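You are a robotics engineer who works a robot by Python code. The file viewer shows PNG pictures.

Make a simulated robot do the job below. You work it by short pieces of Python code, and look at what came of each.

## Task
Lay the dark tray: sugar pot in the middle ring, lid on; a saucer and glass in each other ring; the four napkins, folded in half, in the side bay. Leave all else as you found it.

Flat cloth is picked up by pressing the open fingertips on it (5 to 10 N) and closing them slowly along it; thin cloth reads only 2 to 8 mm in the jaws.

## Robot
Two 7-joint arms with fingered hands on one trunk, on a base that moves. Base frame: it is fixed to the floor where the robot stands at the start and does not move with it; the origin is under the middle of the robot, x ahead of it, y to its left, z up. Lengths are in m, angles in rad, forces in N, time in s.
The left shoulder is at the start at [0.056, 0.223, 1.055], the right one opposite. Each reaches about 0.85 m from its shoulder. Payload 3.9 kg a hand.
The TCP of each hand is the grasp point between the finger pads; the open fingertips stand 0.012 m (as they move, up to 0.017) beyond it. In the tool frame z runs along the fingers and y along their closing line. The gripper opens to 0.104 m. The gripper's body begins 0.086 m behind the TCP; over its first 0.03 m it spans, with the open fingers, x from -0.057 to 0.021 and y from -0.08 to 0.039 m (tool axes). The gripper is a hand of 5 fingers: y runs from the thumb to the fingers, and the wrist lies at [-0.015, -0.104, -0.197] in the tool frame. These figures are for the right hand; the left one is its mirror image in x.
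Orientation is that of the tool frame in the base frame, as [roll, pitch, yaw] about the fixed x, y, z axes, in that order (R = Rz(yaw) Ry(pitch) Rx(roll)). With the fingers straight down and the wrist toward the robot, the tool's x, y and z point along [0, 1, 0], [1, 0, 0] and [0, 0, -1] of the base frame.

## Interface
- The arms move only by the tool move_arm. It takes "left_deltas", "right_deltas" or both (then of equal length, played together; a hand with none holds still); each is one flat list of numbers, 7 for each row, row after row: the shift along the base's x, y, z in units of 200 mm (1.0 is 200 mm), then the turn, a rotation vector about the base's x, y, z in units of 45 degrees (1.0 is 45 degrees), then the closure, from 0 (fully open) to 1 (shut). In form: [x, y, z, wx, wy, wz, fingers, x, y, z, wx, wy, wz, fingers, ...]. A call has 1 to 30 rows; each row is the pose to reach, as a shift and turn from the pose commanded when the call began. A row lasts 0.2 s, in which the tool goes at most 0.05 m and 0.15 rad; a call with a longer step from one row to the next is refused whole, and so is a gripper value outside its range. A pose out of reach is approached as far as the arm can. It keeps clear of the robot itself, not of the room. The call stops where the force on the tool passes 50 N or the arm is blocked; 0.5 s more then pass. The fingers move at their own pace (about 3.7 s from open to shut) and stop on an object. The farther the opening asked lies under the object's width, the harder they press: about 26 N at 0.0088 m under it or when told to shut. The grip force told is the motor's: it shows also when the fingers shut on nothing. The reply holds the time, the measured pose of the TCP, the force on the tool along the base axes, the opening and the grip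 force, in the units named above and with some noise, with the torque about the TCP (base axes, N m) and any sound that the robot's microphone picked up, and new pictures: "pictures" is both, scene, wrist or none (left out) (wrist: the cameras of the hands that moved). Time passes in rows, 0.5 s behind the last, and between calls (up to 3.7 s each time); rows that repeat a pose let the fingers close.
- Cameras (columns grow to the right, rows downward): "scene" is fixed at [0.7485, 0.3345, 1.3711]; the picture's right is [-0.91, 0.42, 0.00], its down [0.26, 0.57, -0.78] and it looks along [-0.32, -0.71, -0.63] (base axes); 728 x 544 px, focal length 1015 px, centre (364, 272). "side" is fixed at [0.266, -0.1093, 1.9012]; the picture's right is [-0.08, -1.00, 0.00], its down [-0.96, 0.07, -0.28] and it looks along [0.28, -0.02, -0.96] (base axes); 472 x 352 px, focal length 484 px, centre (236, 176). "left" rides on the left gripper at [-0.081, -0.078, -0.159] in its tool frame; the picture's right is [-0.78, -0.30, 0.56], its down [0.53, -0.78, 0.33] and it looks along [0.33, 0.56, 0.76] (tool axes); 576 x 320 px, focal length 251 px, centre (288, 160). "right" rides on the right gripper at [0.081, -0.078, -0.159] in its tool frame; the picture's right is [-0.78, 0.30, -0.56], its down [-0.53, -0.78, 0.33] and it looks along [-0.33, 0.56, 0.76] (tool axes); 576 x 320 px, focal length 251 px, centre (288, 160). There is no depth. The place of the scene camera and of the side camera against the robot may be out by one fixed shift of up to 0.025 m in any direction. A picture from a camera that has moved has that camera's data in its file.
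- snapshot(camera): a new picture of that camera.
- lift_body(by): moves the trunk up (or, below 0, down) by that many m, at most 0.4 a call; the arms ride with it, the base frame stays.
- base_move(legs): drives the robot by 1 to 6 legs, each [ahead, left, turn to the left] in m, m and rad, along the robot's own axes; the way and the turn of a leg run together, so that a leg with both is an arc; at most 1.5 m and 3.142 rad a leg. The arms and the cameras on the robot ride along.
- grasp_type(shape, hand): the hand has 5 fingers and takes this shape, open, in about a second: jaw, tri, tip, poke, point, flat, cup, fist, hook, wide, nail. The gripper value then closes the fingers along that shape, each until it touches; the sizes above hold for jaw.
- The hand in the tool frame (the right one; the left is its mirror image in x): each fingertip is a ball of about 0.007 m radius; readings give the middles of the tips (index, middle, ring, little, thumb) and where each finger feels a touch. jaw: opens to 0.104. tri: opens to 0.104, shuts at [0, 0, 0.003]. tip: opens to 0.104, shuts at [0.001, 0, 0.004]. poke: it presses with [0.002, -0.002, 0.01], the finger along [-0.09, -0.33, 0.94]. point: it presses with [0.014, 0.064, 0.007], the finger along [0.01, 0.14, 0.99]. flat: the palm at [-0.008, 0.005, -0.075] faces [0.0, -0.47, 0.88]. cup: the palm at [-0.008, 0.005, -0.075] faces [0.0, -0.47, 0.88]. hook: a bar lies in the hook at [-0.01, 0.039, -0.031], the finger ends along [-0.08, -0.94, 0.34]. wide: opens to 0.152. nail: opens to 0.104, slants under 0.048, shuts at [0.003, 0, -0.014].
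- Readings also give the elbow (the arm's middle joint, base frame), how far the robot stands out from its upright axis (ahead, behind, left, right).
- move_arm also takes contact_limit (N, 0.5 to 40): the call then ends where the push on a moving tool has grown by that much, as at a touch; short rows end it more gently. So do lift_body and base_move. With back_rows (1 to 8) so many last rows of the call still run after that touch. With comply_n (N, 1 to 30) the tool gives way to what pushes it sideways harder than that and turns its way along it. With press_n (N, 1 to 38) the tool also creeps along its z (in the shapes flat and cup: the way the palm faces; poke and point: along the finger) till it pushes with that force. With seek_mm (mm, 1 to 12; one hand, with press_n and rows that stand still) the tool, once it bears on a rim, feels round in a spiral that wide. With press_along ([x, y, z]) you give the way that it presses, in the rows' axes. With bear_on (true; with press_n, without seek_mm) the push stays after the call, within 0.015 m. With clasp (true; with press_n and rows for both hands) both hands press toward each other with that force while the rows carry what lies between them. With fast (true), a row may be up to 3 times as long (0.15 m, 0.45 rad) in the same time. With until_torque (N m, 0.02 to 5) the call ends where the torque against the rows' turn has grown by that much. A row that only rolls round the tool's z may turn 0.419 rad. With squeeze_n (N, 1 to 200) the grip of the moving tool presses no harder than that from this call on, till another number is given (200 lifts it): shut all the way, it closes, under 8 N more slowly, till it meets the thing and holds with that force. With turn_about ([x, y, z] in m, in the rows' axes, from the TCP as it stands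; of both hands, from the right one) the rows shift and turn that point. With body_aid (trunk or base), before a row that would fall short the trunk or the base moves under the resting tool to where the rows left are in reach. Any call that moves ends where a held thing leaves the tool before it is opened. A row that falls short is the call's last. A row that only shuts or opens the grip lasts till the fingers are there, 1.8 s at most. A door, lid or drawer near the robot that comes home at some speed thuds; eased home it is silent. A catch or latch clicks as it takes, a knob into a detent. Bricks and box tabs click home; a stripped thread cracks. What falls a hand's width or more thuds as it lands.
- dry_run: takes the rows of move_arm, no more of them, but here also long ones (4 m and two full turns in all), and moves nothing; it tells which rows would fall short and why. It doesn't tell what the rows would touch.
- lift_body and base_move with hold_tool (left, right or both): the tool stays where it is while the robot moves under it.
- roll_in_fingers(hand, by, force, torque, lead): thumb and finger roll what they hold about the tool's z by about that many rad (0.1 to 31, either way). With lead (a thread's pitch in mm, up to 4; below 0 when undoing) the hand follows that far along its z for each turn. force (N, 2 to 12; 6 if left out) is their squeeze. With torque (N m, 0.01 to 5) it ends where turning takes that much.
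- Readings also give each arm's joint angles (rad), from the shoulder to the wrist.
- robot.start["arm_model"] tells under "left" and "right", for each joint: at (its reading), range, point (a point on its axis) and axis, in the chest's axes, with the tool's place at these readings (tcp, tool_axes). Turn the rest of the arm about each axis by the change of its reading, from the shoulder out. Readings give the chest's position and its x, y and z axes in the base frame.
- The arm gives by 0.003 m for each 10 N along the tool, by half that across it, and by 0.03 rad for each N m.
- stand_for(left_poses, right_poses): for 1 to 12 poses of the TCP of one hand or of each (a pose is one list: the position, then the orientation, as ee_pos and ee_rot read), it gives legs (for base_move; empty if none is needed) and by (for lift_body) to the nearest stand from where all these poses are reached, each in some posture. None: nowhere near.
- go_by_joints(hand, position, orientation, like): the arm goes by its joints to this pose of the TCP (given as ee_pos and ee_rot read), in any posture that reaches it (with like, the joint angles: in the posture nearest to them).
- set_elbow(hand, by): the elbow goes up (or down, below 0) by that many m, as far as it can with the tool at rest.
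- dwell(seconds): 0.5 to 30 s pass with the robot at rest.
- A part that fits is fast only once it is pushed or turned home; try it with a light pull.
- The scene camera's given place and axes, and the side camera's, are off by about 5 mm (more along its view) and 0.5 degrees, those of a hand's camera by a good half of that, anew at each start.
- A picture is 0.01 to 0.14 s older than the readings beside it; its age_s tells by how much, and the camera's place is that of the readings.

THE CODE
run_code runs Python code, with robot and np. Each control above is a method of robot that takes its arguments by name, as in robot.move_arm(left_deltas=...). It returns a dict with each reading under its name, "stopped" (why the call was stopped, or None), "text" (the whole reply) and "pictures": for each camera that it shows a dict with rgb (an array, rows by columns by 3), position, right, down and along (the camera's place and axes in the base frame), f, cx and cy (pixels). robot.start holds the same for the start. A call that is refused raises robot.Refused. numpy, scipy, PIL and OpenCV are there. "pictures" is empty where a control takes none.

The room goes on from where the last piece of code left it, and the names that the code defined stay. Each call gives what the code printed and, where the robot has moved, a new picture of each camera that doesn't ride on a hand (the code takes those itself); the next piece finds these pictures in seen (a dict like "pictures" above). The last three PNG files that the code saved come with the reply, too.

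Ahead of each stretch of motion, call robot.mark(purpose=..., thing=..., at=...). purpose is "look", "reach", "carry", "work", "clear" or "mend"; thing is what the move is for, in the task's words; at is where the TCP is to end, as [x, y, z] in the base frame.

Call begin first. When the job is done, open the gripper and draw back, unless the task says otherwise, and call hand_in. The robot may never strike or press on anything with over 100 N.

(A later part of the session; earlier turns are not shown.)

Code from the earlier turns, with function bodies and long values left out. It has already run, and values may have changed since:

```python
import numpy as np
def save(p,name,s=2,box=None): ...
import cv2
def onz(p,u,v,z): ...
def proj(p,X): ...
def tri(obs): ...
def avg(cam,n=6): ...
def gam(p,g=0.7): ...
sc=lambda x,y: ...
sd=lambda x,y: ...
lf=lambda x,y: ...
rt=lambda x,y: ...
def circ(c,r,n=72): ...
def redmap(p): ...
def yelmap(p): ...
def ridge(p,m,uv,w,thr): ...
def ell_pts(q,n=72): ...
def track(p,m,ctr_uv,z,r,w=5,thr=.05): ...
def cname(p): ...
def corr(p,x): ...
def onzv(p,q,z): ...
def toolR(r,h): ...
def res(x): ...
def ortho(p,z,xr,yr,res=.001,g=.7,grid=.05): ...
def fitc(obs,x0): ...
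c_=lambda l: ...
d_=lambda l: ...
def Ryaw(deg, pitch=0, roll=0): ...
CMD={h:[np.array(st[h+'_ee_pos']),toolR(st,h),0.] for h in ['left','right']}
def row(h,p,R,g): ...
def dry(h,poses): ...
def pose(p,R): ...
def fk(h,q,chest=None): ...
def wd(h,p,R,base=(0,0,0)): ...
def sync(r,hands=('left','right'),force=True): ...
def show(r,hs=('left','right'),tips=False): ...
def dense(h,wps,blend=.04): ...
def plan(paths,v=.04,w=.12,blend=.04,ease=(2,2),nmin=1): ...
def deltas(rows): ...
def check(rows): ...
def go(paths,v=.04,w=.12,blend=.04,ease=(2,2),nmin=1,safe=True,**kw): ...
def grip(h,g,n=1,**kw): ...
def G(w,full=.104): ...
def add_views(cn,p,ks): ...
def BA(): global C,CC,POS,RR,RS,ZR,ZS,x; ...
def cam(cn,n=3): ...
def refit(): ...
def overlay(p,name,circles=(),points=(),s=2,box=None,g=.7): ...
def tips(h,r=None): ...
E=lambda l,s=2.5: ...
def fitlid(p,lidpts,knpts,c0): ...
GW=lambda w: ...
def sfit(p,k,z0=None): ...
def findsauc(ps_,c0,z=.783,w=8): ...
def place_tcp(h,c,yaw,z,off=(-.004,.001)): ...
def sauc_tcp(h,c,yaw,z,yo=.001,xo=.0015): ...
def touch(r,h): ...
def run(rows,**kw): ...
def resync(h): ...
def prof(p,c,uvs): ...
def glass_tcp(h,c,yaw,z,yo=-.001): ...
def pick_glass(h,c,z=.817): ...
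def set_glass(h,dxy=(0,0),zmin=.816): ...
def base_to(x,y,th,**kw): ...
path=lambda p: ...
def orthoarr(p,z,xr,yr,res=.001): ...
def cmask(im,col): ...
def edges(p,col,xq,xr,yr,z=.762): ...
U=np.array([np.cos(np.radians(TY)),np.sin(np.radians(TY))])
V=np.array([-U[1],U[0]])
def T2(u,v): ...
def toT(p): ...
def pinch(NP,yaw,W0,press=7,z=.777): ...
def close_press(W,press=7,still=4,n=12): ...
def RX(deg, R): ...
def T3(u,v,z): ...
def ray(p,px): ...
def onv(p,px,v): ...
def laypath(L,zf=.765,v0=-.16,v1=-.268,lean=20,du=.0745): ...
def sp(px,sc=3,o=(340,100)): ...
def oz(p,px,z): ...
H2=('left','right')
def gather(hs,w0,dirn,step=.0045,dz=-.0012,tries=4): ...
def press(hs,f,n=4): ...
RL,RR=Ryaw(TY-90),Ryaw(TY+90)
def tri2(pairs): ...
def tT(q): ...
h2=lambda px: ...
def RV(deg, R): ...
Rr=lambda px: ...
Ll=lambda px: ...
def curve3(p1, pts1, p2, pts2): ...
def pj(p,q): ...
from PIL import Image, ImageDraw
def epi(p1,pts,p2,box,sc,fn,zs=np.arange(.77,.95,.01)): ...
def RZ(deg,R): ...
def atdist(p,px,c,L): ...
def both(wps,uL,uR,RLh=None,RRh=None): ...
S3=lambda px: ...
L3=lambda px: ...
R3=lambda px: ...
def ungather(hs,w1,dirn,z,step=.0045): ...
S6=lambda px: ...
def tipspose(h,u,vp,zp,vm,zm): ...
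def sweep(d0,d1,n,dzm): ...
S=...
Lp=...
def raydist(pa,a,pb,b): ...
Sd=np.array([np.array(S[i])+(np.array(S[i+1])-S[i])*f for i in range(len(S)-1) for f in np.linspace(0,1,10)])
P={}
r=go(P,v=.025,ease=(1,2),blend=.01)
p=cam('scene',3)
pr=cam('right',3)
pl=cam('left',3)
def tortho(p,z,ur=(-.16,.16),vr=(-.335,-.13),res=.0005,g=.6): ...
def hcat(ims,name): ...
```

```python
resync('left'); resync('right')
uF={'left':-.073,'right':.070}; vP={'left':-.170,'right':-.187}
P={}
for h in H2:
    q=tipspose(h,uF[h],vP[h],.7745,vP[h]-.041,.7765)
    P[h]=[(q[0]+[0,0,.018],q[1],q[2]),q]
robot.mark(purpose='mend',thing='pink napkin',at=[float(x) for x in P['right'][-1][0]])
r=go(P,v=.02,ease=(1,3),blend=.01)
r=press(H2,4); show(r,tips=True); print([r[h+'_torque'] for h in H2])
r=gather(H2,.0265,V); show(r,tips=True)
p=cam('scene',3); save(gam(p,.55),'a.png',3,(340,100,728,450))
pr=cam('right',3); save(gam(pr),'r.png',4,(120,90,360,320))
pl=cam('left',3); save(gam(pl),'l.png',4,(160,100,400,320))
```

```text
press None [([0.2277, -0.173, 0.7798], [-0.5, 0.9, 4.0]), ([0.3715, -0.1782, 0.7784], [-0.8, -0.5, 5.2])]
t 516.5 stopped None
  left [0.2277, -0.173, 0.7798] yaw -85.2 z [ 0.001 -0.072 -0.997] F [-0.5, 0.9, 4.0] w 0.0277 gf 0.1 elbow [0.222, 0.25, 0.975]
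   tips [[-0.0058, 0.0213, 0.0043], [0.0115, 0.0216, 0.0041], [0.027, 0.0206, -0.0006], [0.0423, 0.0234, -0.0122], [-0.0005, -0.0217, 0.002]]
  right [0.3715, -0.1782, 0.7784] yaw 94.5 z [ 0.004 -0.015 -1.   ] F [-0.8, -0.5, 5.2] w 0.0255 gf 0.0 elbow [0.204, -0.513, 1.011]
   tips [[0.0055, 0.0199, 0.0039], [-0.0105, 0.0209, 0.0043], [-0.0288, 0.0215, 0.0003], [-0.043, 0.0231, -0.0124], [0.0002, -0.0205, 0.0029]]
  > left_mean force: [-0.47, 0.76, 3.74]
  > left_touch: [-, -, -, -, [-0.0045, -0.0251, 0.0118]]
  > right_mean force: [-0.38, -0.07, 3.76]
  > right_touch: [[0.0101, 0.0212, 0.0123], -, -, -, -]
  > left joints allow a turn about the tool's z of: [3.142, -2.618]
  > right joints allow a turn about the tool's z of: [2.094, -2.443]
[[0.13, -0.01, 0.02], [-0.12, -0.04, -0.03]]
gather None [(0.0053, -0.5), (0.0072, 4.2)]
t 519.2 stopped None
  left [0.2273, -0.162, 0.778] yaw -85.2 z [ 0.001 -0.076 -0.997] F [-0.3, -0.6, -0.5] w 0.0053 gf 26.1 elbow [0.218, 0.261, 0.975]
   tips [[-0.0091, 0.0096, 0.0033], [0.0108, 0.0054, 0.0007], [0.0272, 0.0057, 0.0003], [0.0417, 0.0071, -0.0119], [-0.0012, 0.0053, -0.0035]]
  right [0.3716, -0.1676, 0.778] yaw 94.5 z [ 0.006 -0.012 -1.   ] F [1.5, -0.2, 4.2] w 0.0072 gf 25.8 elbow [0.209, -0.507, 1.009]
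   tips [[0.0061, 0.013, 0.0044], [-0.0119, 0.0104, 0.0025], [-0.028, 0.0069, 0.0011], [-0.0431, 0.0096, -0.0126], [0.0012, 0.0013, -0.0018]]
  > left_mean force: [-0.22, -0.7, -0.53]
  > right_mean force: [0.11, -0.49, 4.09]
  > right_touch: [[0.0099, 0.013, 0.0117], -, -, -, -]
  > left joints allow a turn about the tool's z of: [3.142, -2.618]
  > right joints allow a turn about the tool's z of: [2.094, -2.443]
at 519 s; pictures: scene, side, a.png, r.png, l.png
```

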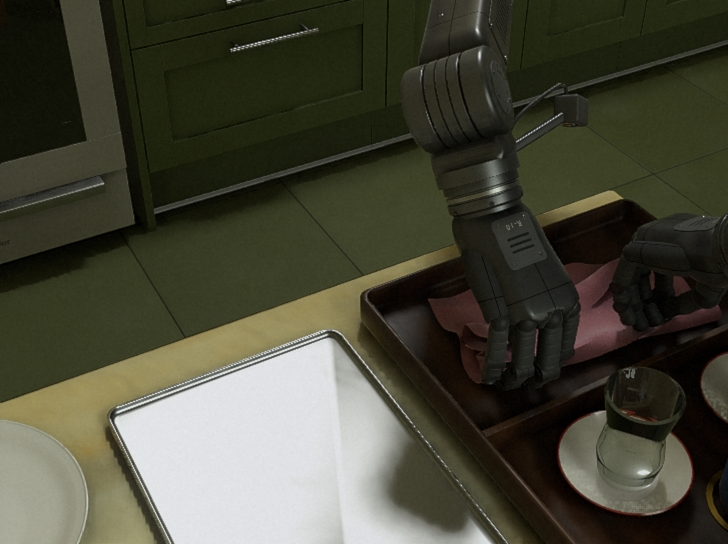

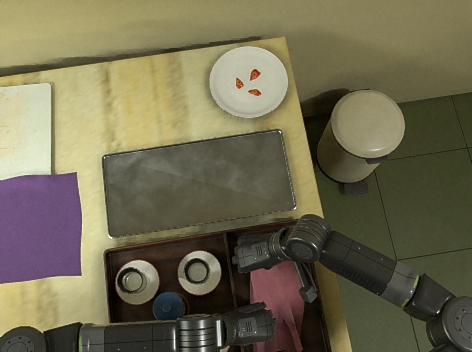

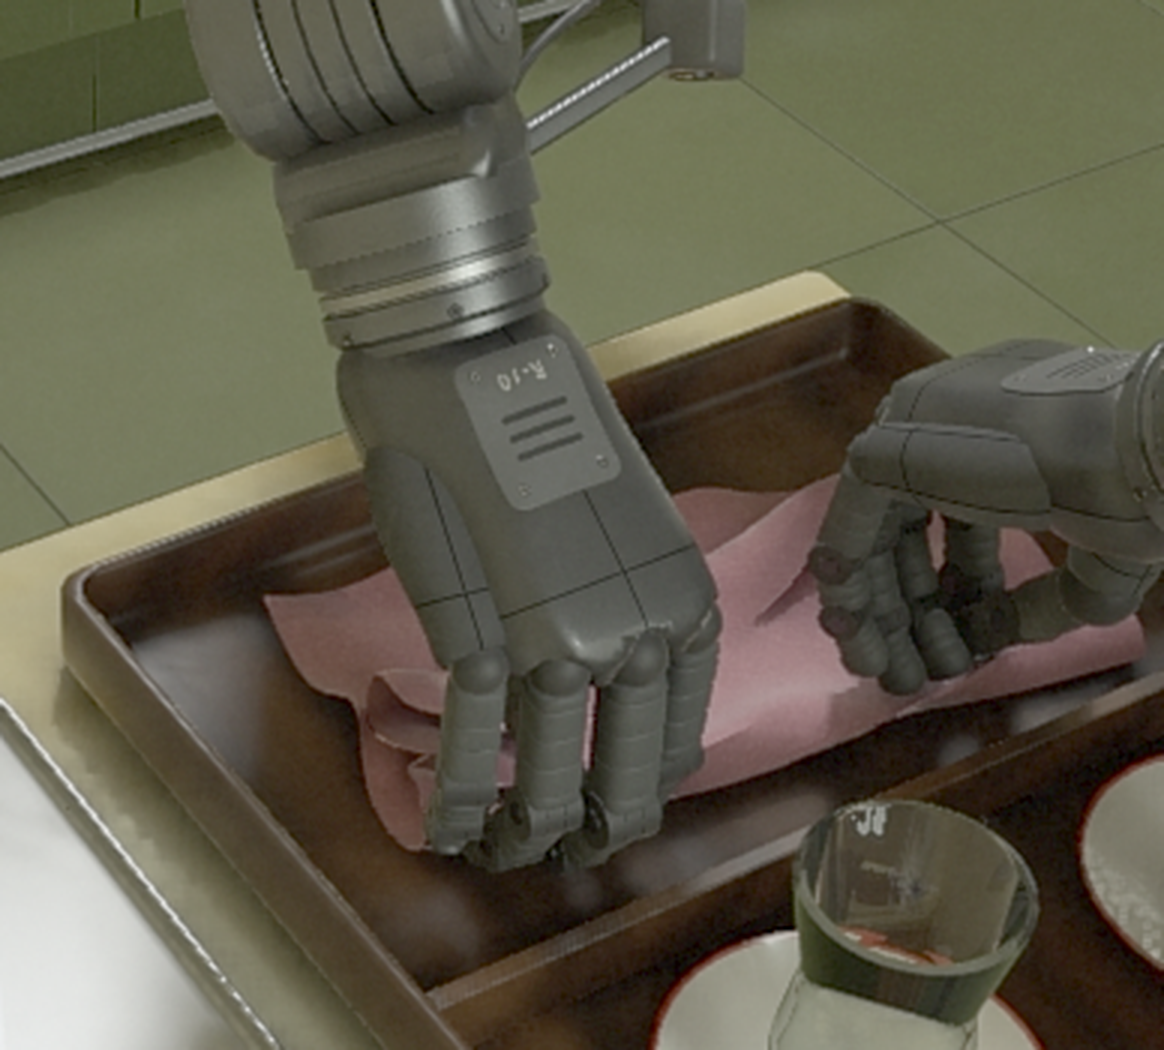

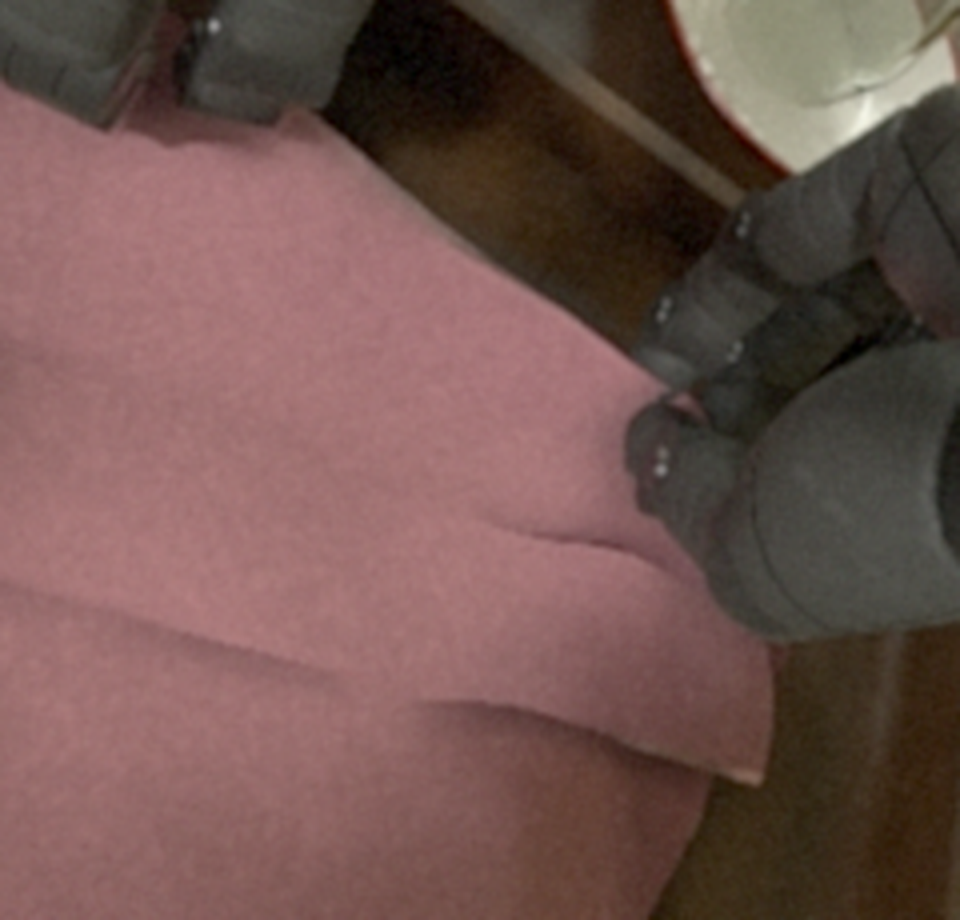

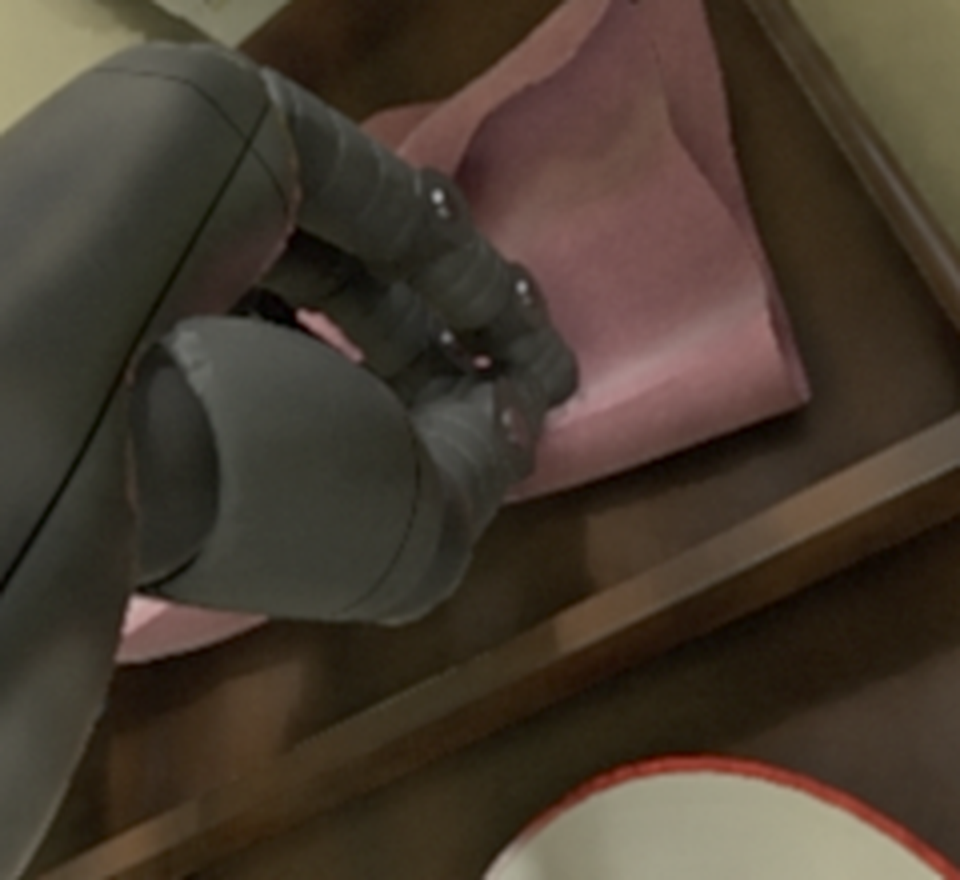

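```python
robot.mark(purpose='mend',thing='pink napkin',at=[float(x) for x in T3(.07,-.205,.81)])
P={h:[(CMD[h][0]+[0,0,.03]-np.r_[V[:2],0]*.01,CMD[h][1],1)] for h in H2}
r=go(P,v=.012,ease=(1,1)); show(r,tips=True)
p=cam('scene',3); save(gam(p,.55),'a.png',3,(340,100,728,450))
pl=cam('left',3); save(gam(pl),'l.png',4,(160,100,400,320))
```

```text
t 520.4 stopped stopped in row 4 (left hand): the held thing left the tool; the commanded pose is now the measured one
  left [0.2272, -0.171, 0.8036] yaw -85.2 z [ 0.001 -0.074 -0.997] F [-0.1, -0.3, -1.1] w 0.0 gf 26.5 elbow [0.224, 0.253, 0.988]
   tips [[-0.0066, 0.0055, 0.0055], [0.0106, 0.0005, 0.005], [0.0273, -0.0003, -0.0006], [0.0428, 0.0019, -0.0121], [0.0012, -0.0001, 0.0033]]
  right [0.3714, -0.1771, 0.8018] yaw 94.5 z [ 0.005 -0.015 -1.   ] F [-0.2, 0.5, -0.6] w 0.0038 gf 25.3 elbow [0.205, -0.514, 1.019]
   tips [[0.0094, 0.0112, 0.0044], [-0.0103, 0.0094, 0.003], [-0.0281, 0.0062, 0.0012], [-0.0434, 0.0067, -0.0122], [0.0021, 0.0036, -0.0021]]
  > left joints allow a turn about the tool's z of: [3.142, -2.618]
  > right joints allow a turn about the tool's z of: [2.094, -2.443]
  > stopped in row 4 (left hand): the held thing left the tool; the commanded pose is now the measured one
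at 521 s; pictures: scene, side, a.png, l.png
```

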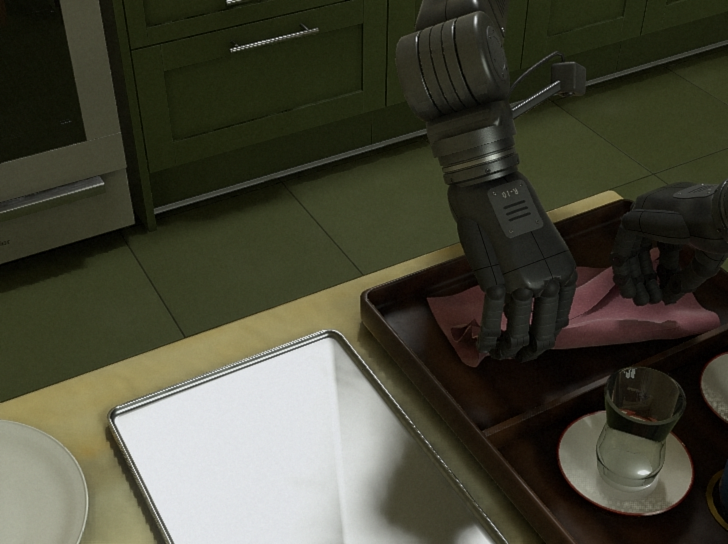

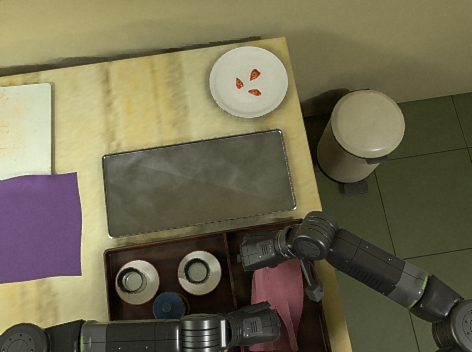

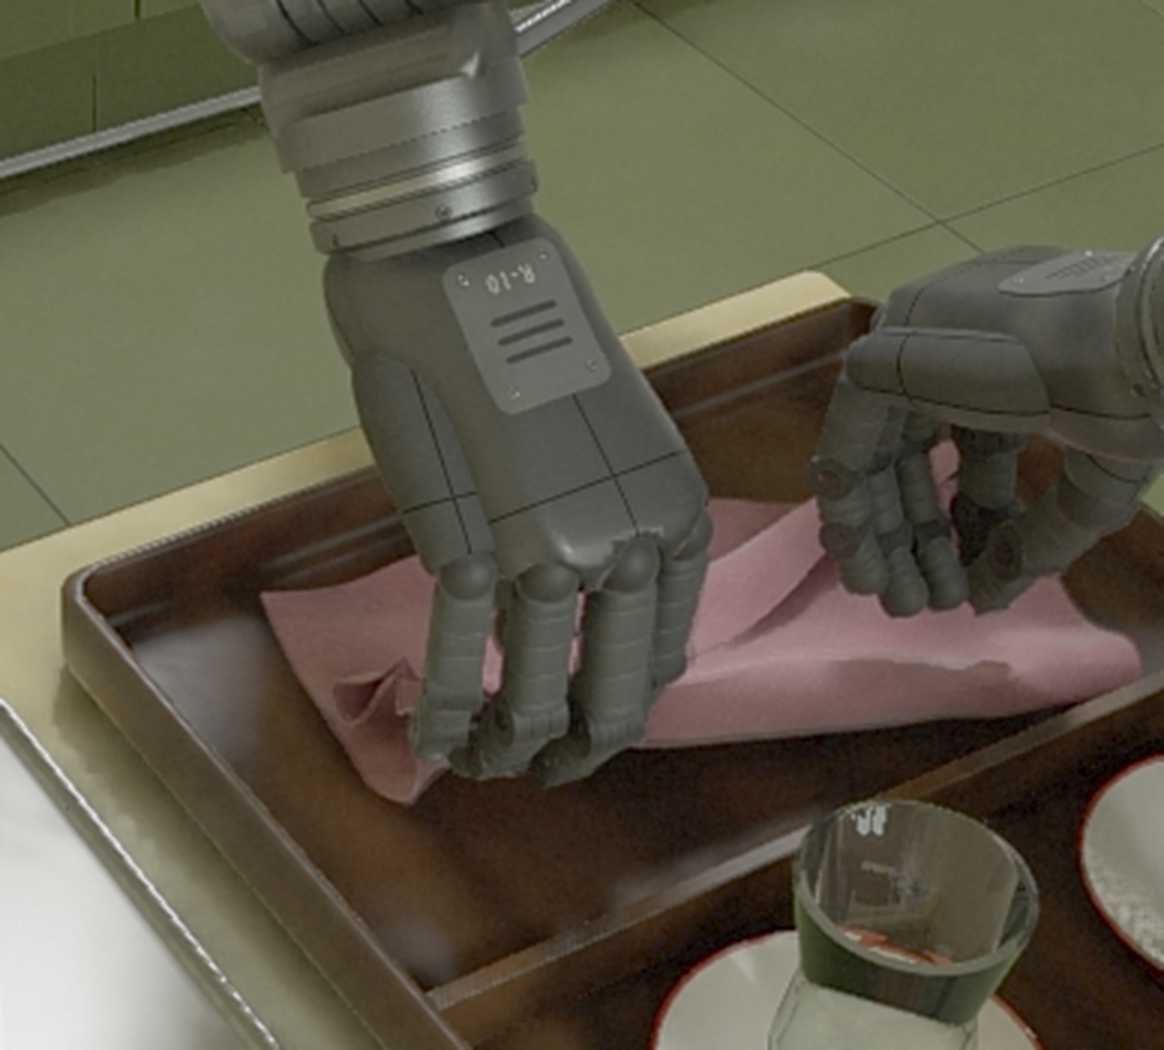

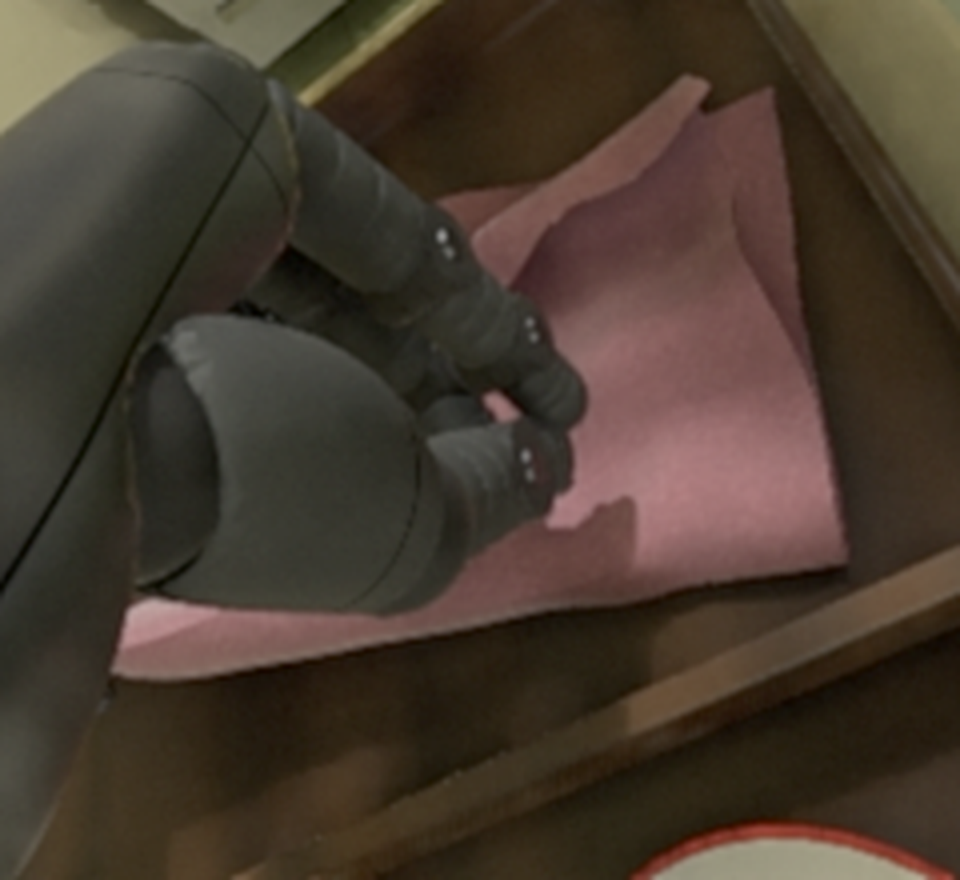

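```python
pr=cam('right',3)
hcat([tortho(q,.770) for q in (p,pl,pr)],'o.png')
for nm,px,z in [('fold',(371,241),.768),('D',(353,122),.767),('top',(336,120),.783),('f2',(300,252),.77),('f3',(240,262),.772)]: print(nm,tT(oz(pl,px,z)).round(3))
```

```text
fold [-0.109 -0.153  0.768]
D [-0.141 -0.254  0.767]
top [-0.131 -0.253  0.783]
f2 [-0.053 -0.168  0.77 ]
f3 [ 0.01  -0.185  0.772]
at 521 s; pictures: o.png
```

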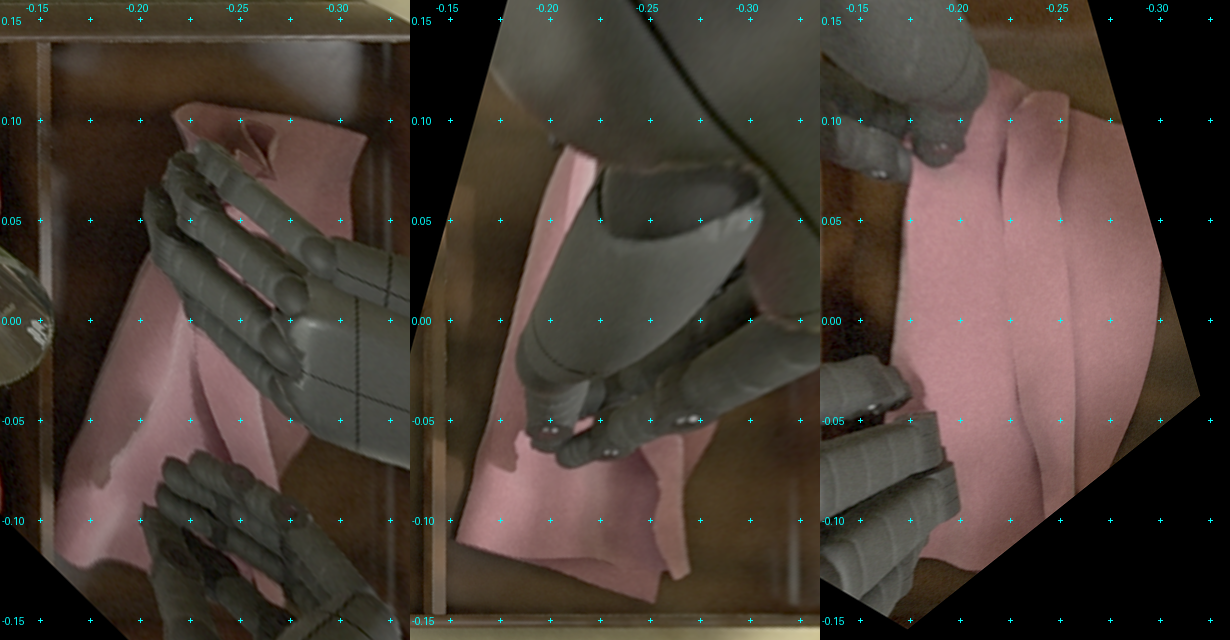

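```python
h='left'; resync(h)
robot.mark(purpose='mend',thing='pink napkin',at=[float(x) for x in T3(-.073,-.2,.778)])
r=go({h:[(T3(-.073,-.197,.803),RL,G(.027)),(T3(-.073,-.197,.790),RL,G(.027)),(T3(-.073,-.197,.780),RL,G(.027))]},v=.015,ease=(1,2),blend=.005)
r=press([h],3)
q=CMD[h][0].copy(); Vv=np.r_[V[:2],0]; Uu=np.r_[U[:2],0]
r=go({h:[(q-Vv*.027,RL,G(.027)),(q-Vv*.027+[0,0,.024],RL,G(.027)),(q-Vv*.012+[0,0,.026],RL,G(.036))]},v=.012,ease=(1,1),blend=.003); show(r)
p=cam('scene',3); pl=cam('left',3); pr=cam('right',2)
hcat([tortho(q,.770) for q in (p,pl,pr)],'o.png')
save(gam(pl),'l.png',4,(160,100,400,320))
```

```text
press None [([0.2284, -0.1799, 0.7785], [-0.6, 0.2, 4.1])]
t 526.2 stopped None
  left [0.2285, -0.1913, 0.8019] yaw -85.3 z [ 0.004 -0.    -1.   ] F [-0.2, -0.4, -0.9] w 0.0353 gf 0.1 elbow [0.236, 0.218, 0.993]
  right [0.3715, -0.1774, 0.8016] yaw 94.5 z [ 0.005 -0.015 -1.   ] F [-0.2, 0.3, -0.7] w 0.0027 gf 25.7 elbow [0.205, -0.514, 1.019]
  > left joints allow a turn about the tool's z of: [1.745, -2.443]
at 526 s; pictures: scene, side, o.png, l.png
```

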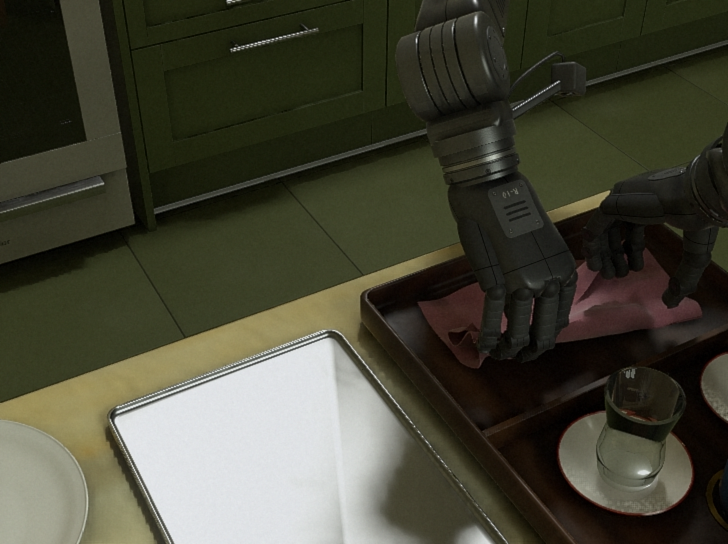

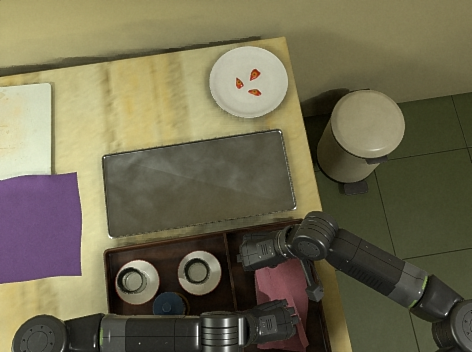

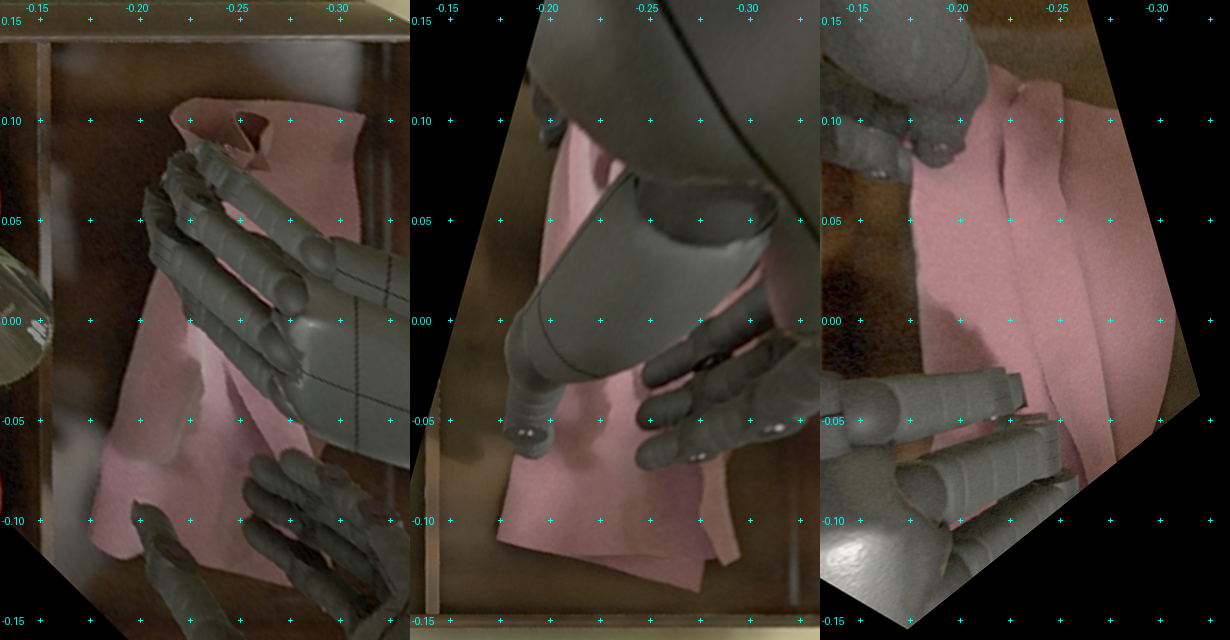

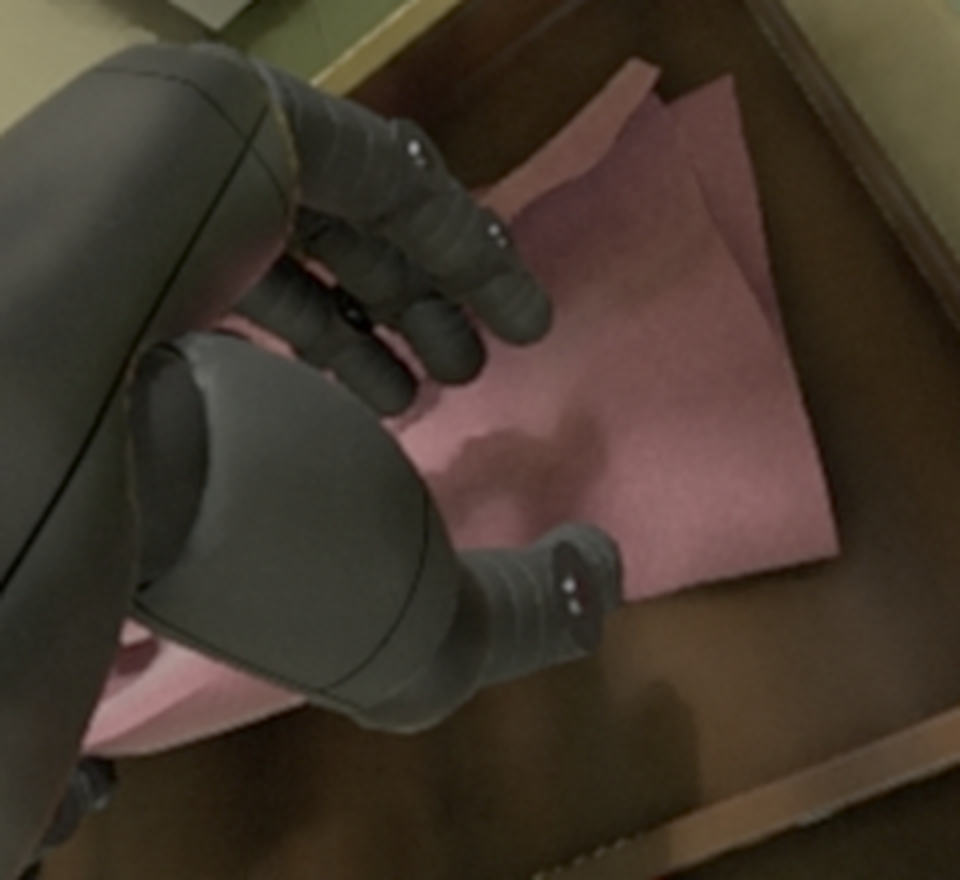

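```python
h='left'
Rq=RX(-1,RL)
r=go({h:[(T3(-.068,-.199,.795),Rq,G(.036)),(T3(-.068,-.199,.780),Rq,G(.036))]},v=.015,ease=(1,2),blend=.005)
r=press([h],4); show(r,[h],tips=True)
r=gather([h],.036,V); show(r,[h],tips=True)
pl=cam('left',3); save(gam(pl),'l.png',4,(160,100,400,320))
p=cam('scene',3); save(gam(p,.55),'a.png',3,(340,100,728,450))
```

```text
press None [([0.2329, -0.1811, 0.7778], [-0.7, 0.2, 2.5])]
t 528.5 stopped None
  left [0.2329, -0.1811, 0.7778] yaw -85.4 z [ 0.004 -0.015 -1.   ] F [-0.7, 0.2, 2.5] w 0.0384 gf 0.0 elbow [0.229, 0.231, 0.977]
   tips [[-0.0057, 0.024, 0.0039], [0.0112, 0.0253, 0.004], [0.027, 0.0253, 0.0011], [0.0425, 0.0282, -0.0129], [0.0005, -0.0259, 0.002]]
  > left_mean force: [-0.64, 0.2, 3.1]
  > right_mean force: [-0.19, 0.29, -0.74]
  > left joints allow a turn about the tool's z of: [1.745, -2.618]
gather None [(0.0053, 4.3)]
t 531.2 stopped None
  left [0.2315, -0.1654, 0.7782] yaw -85.4 z [ 0.006 -0.018 -1.   ] F [-1.0, -0.3, 4.3] w 0.0053 gf 25.8 elbow [0.224, 0.247, 0.977]
   tips [[-0.0008, 0.0107, 0.0032], [0.0114, 0.0105, 0.004], [0.027, 0.0044, 0.0], [0.0429, 0.0059, -0.0113], [0.002, 0.001, -0.0015]]
  > left_mean force: [0.26, -1.23, 4.17]
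  > right_mean force: [-1.1, 0.53, -0.92]
  > left joints allow a turn about the tool's z of: [3.142, -2.618]
at 531 s; pictures: scene, side, l.png, a.png
```

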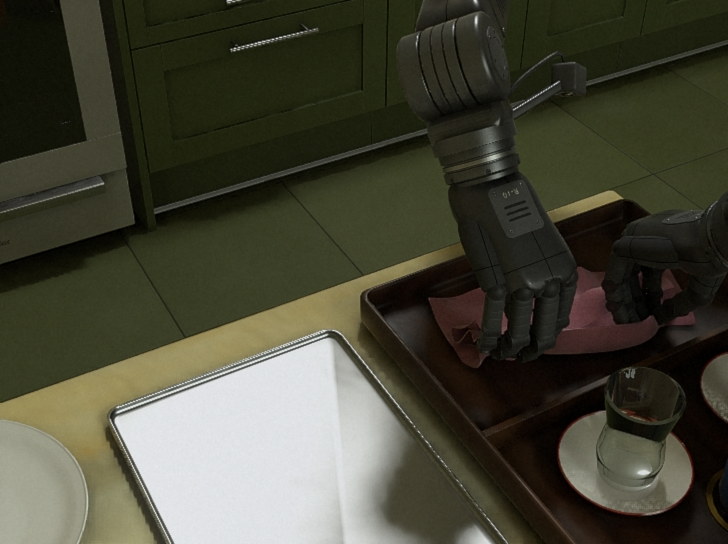

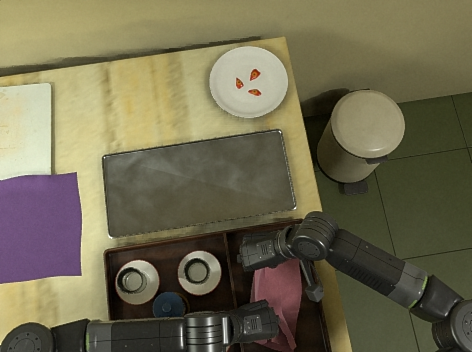

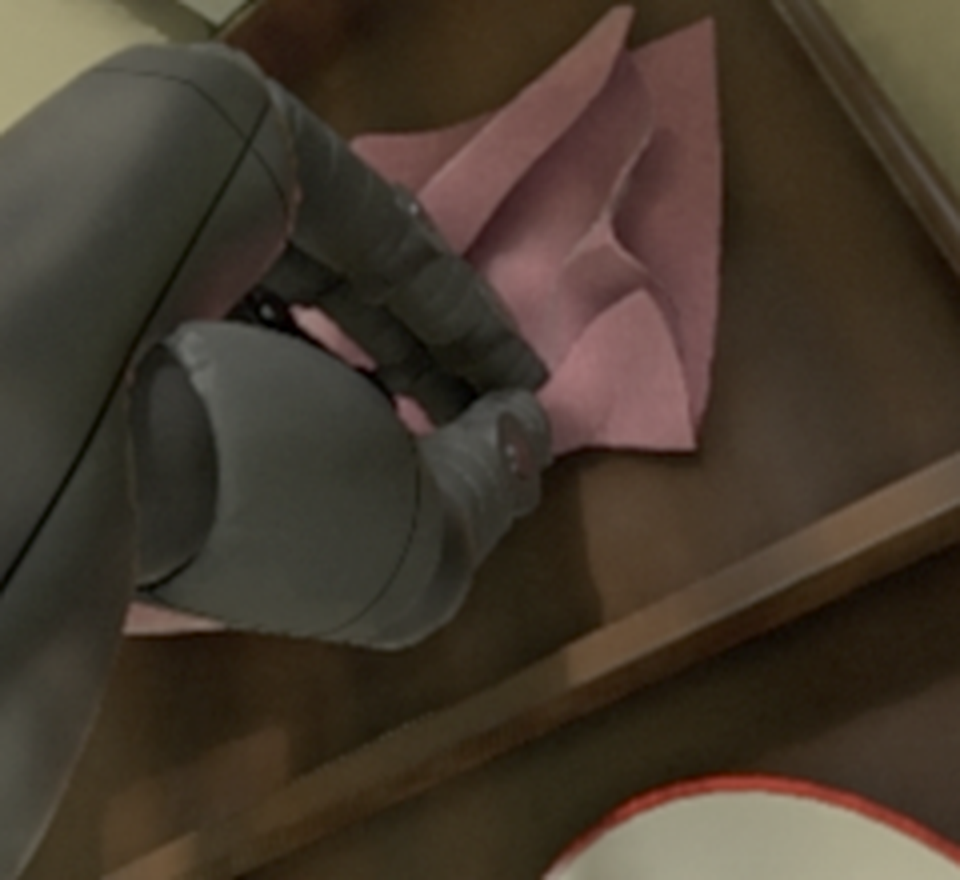

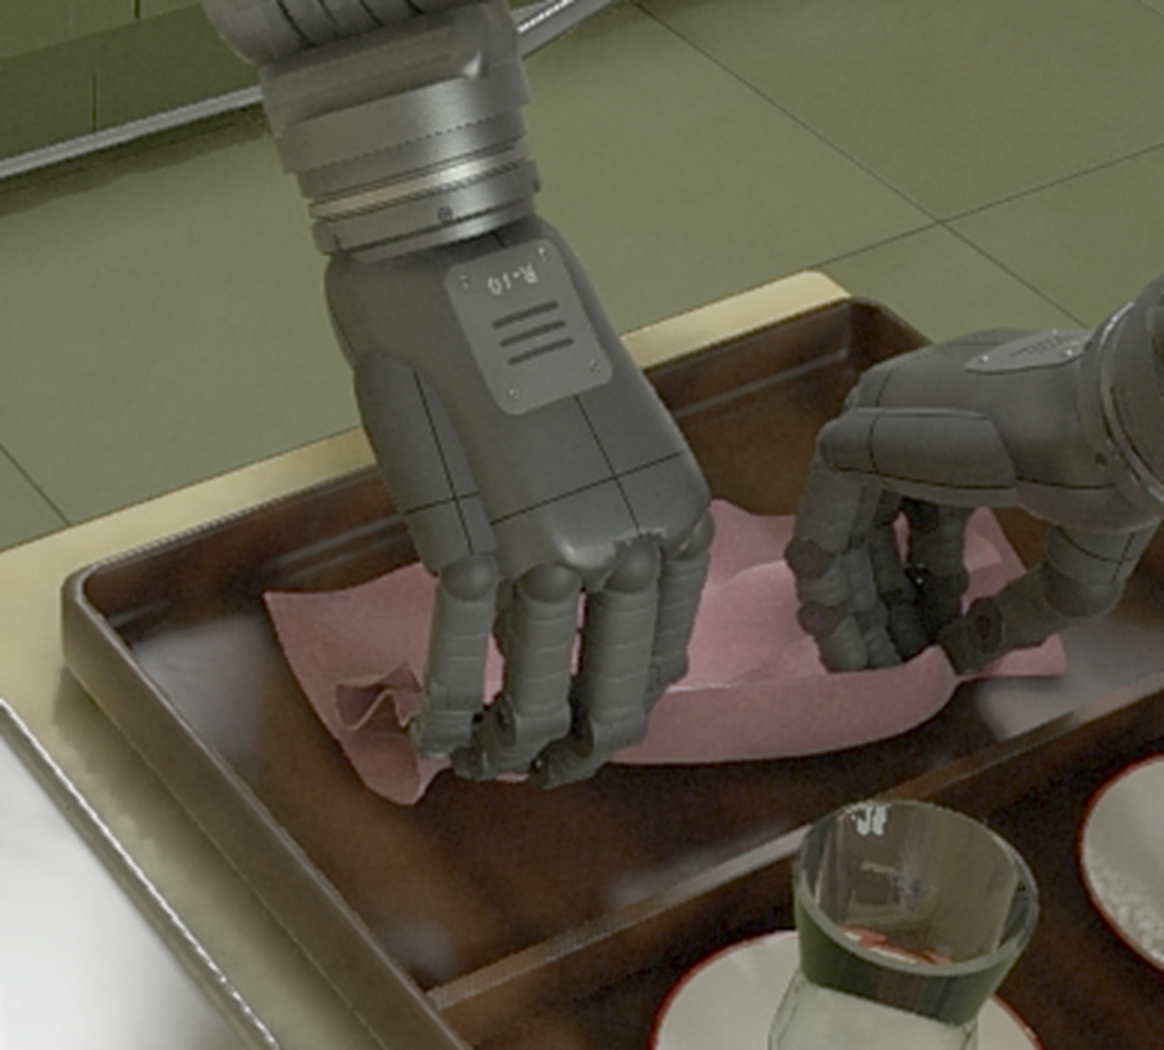

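```python
robot.mark(purpose='mend',thing='pink napkin',at=[float(x) for x in T3(.071,-.2,.905)])
P={'left':[(T3(-.068,-.192,.80),RL,1),(T3(-.069,-.215,.85),RL,1),(T3(-.070,-.205,.905),RX(8,RL),1)],
   'right':[(T3(.070,-.205,.815),RR,1),(T3(.070,-.215,.85),RR,1),(T3(.071,-.205,.905),RX(8,RR),1)]}
r=go(P,v=.02,ease=(3,3),blend=.02); show(r)
p=cam('scene',3); save(gam(p,.55),'a.png',3,(340,100,728,450))
pr=cam('right',3); save(gam(pr),'r.png',2)
pl=cam('left',3); save(gam(pl),'l.png',2)
```

```text
t 533.5 stopped None
  left [0.2319, -0.1867, 0.9031] yaw -85.4 z [-0.015  0.142 -0.99 ] F [1.4, -0.2, -1.1] w 0.0015 gf 25.9 elbow [0.247, 0.191, 1.07]
  right [0.3718, -0.1757, 0.9054] yaw 94.6 z [-0.006  0.137 -0.991] F [-1.6, 0.2, -0.8] w 0.0027 gf 26.1 elbow [0.195, -0.528, 1.044]
  > left joints allow a turn about the tool's z of: [1.745, -2.094]
  > right joints allow a turn about the tool's z of: [1.745, -2.443]
at 534 s; pictures: scene, side, a.png, r.png, l.png
```

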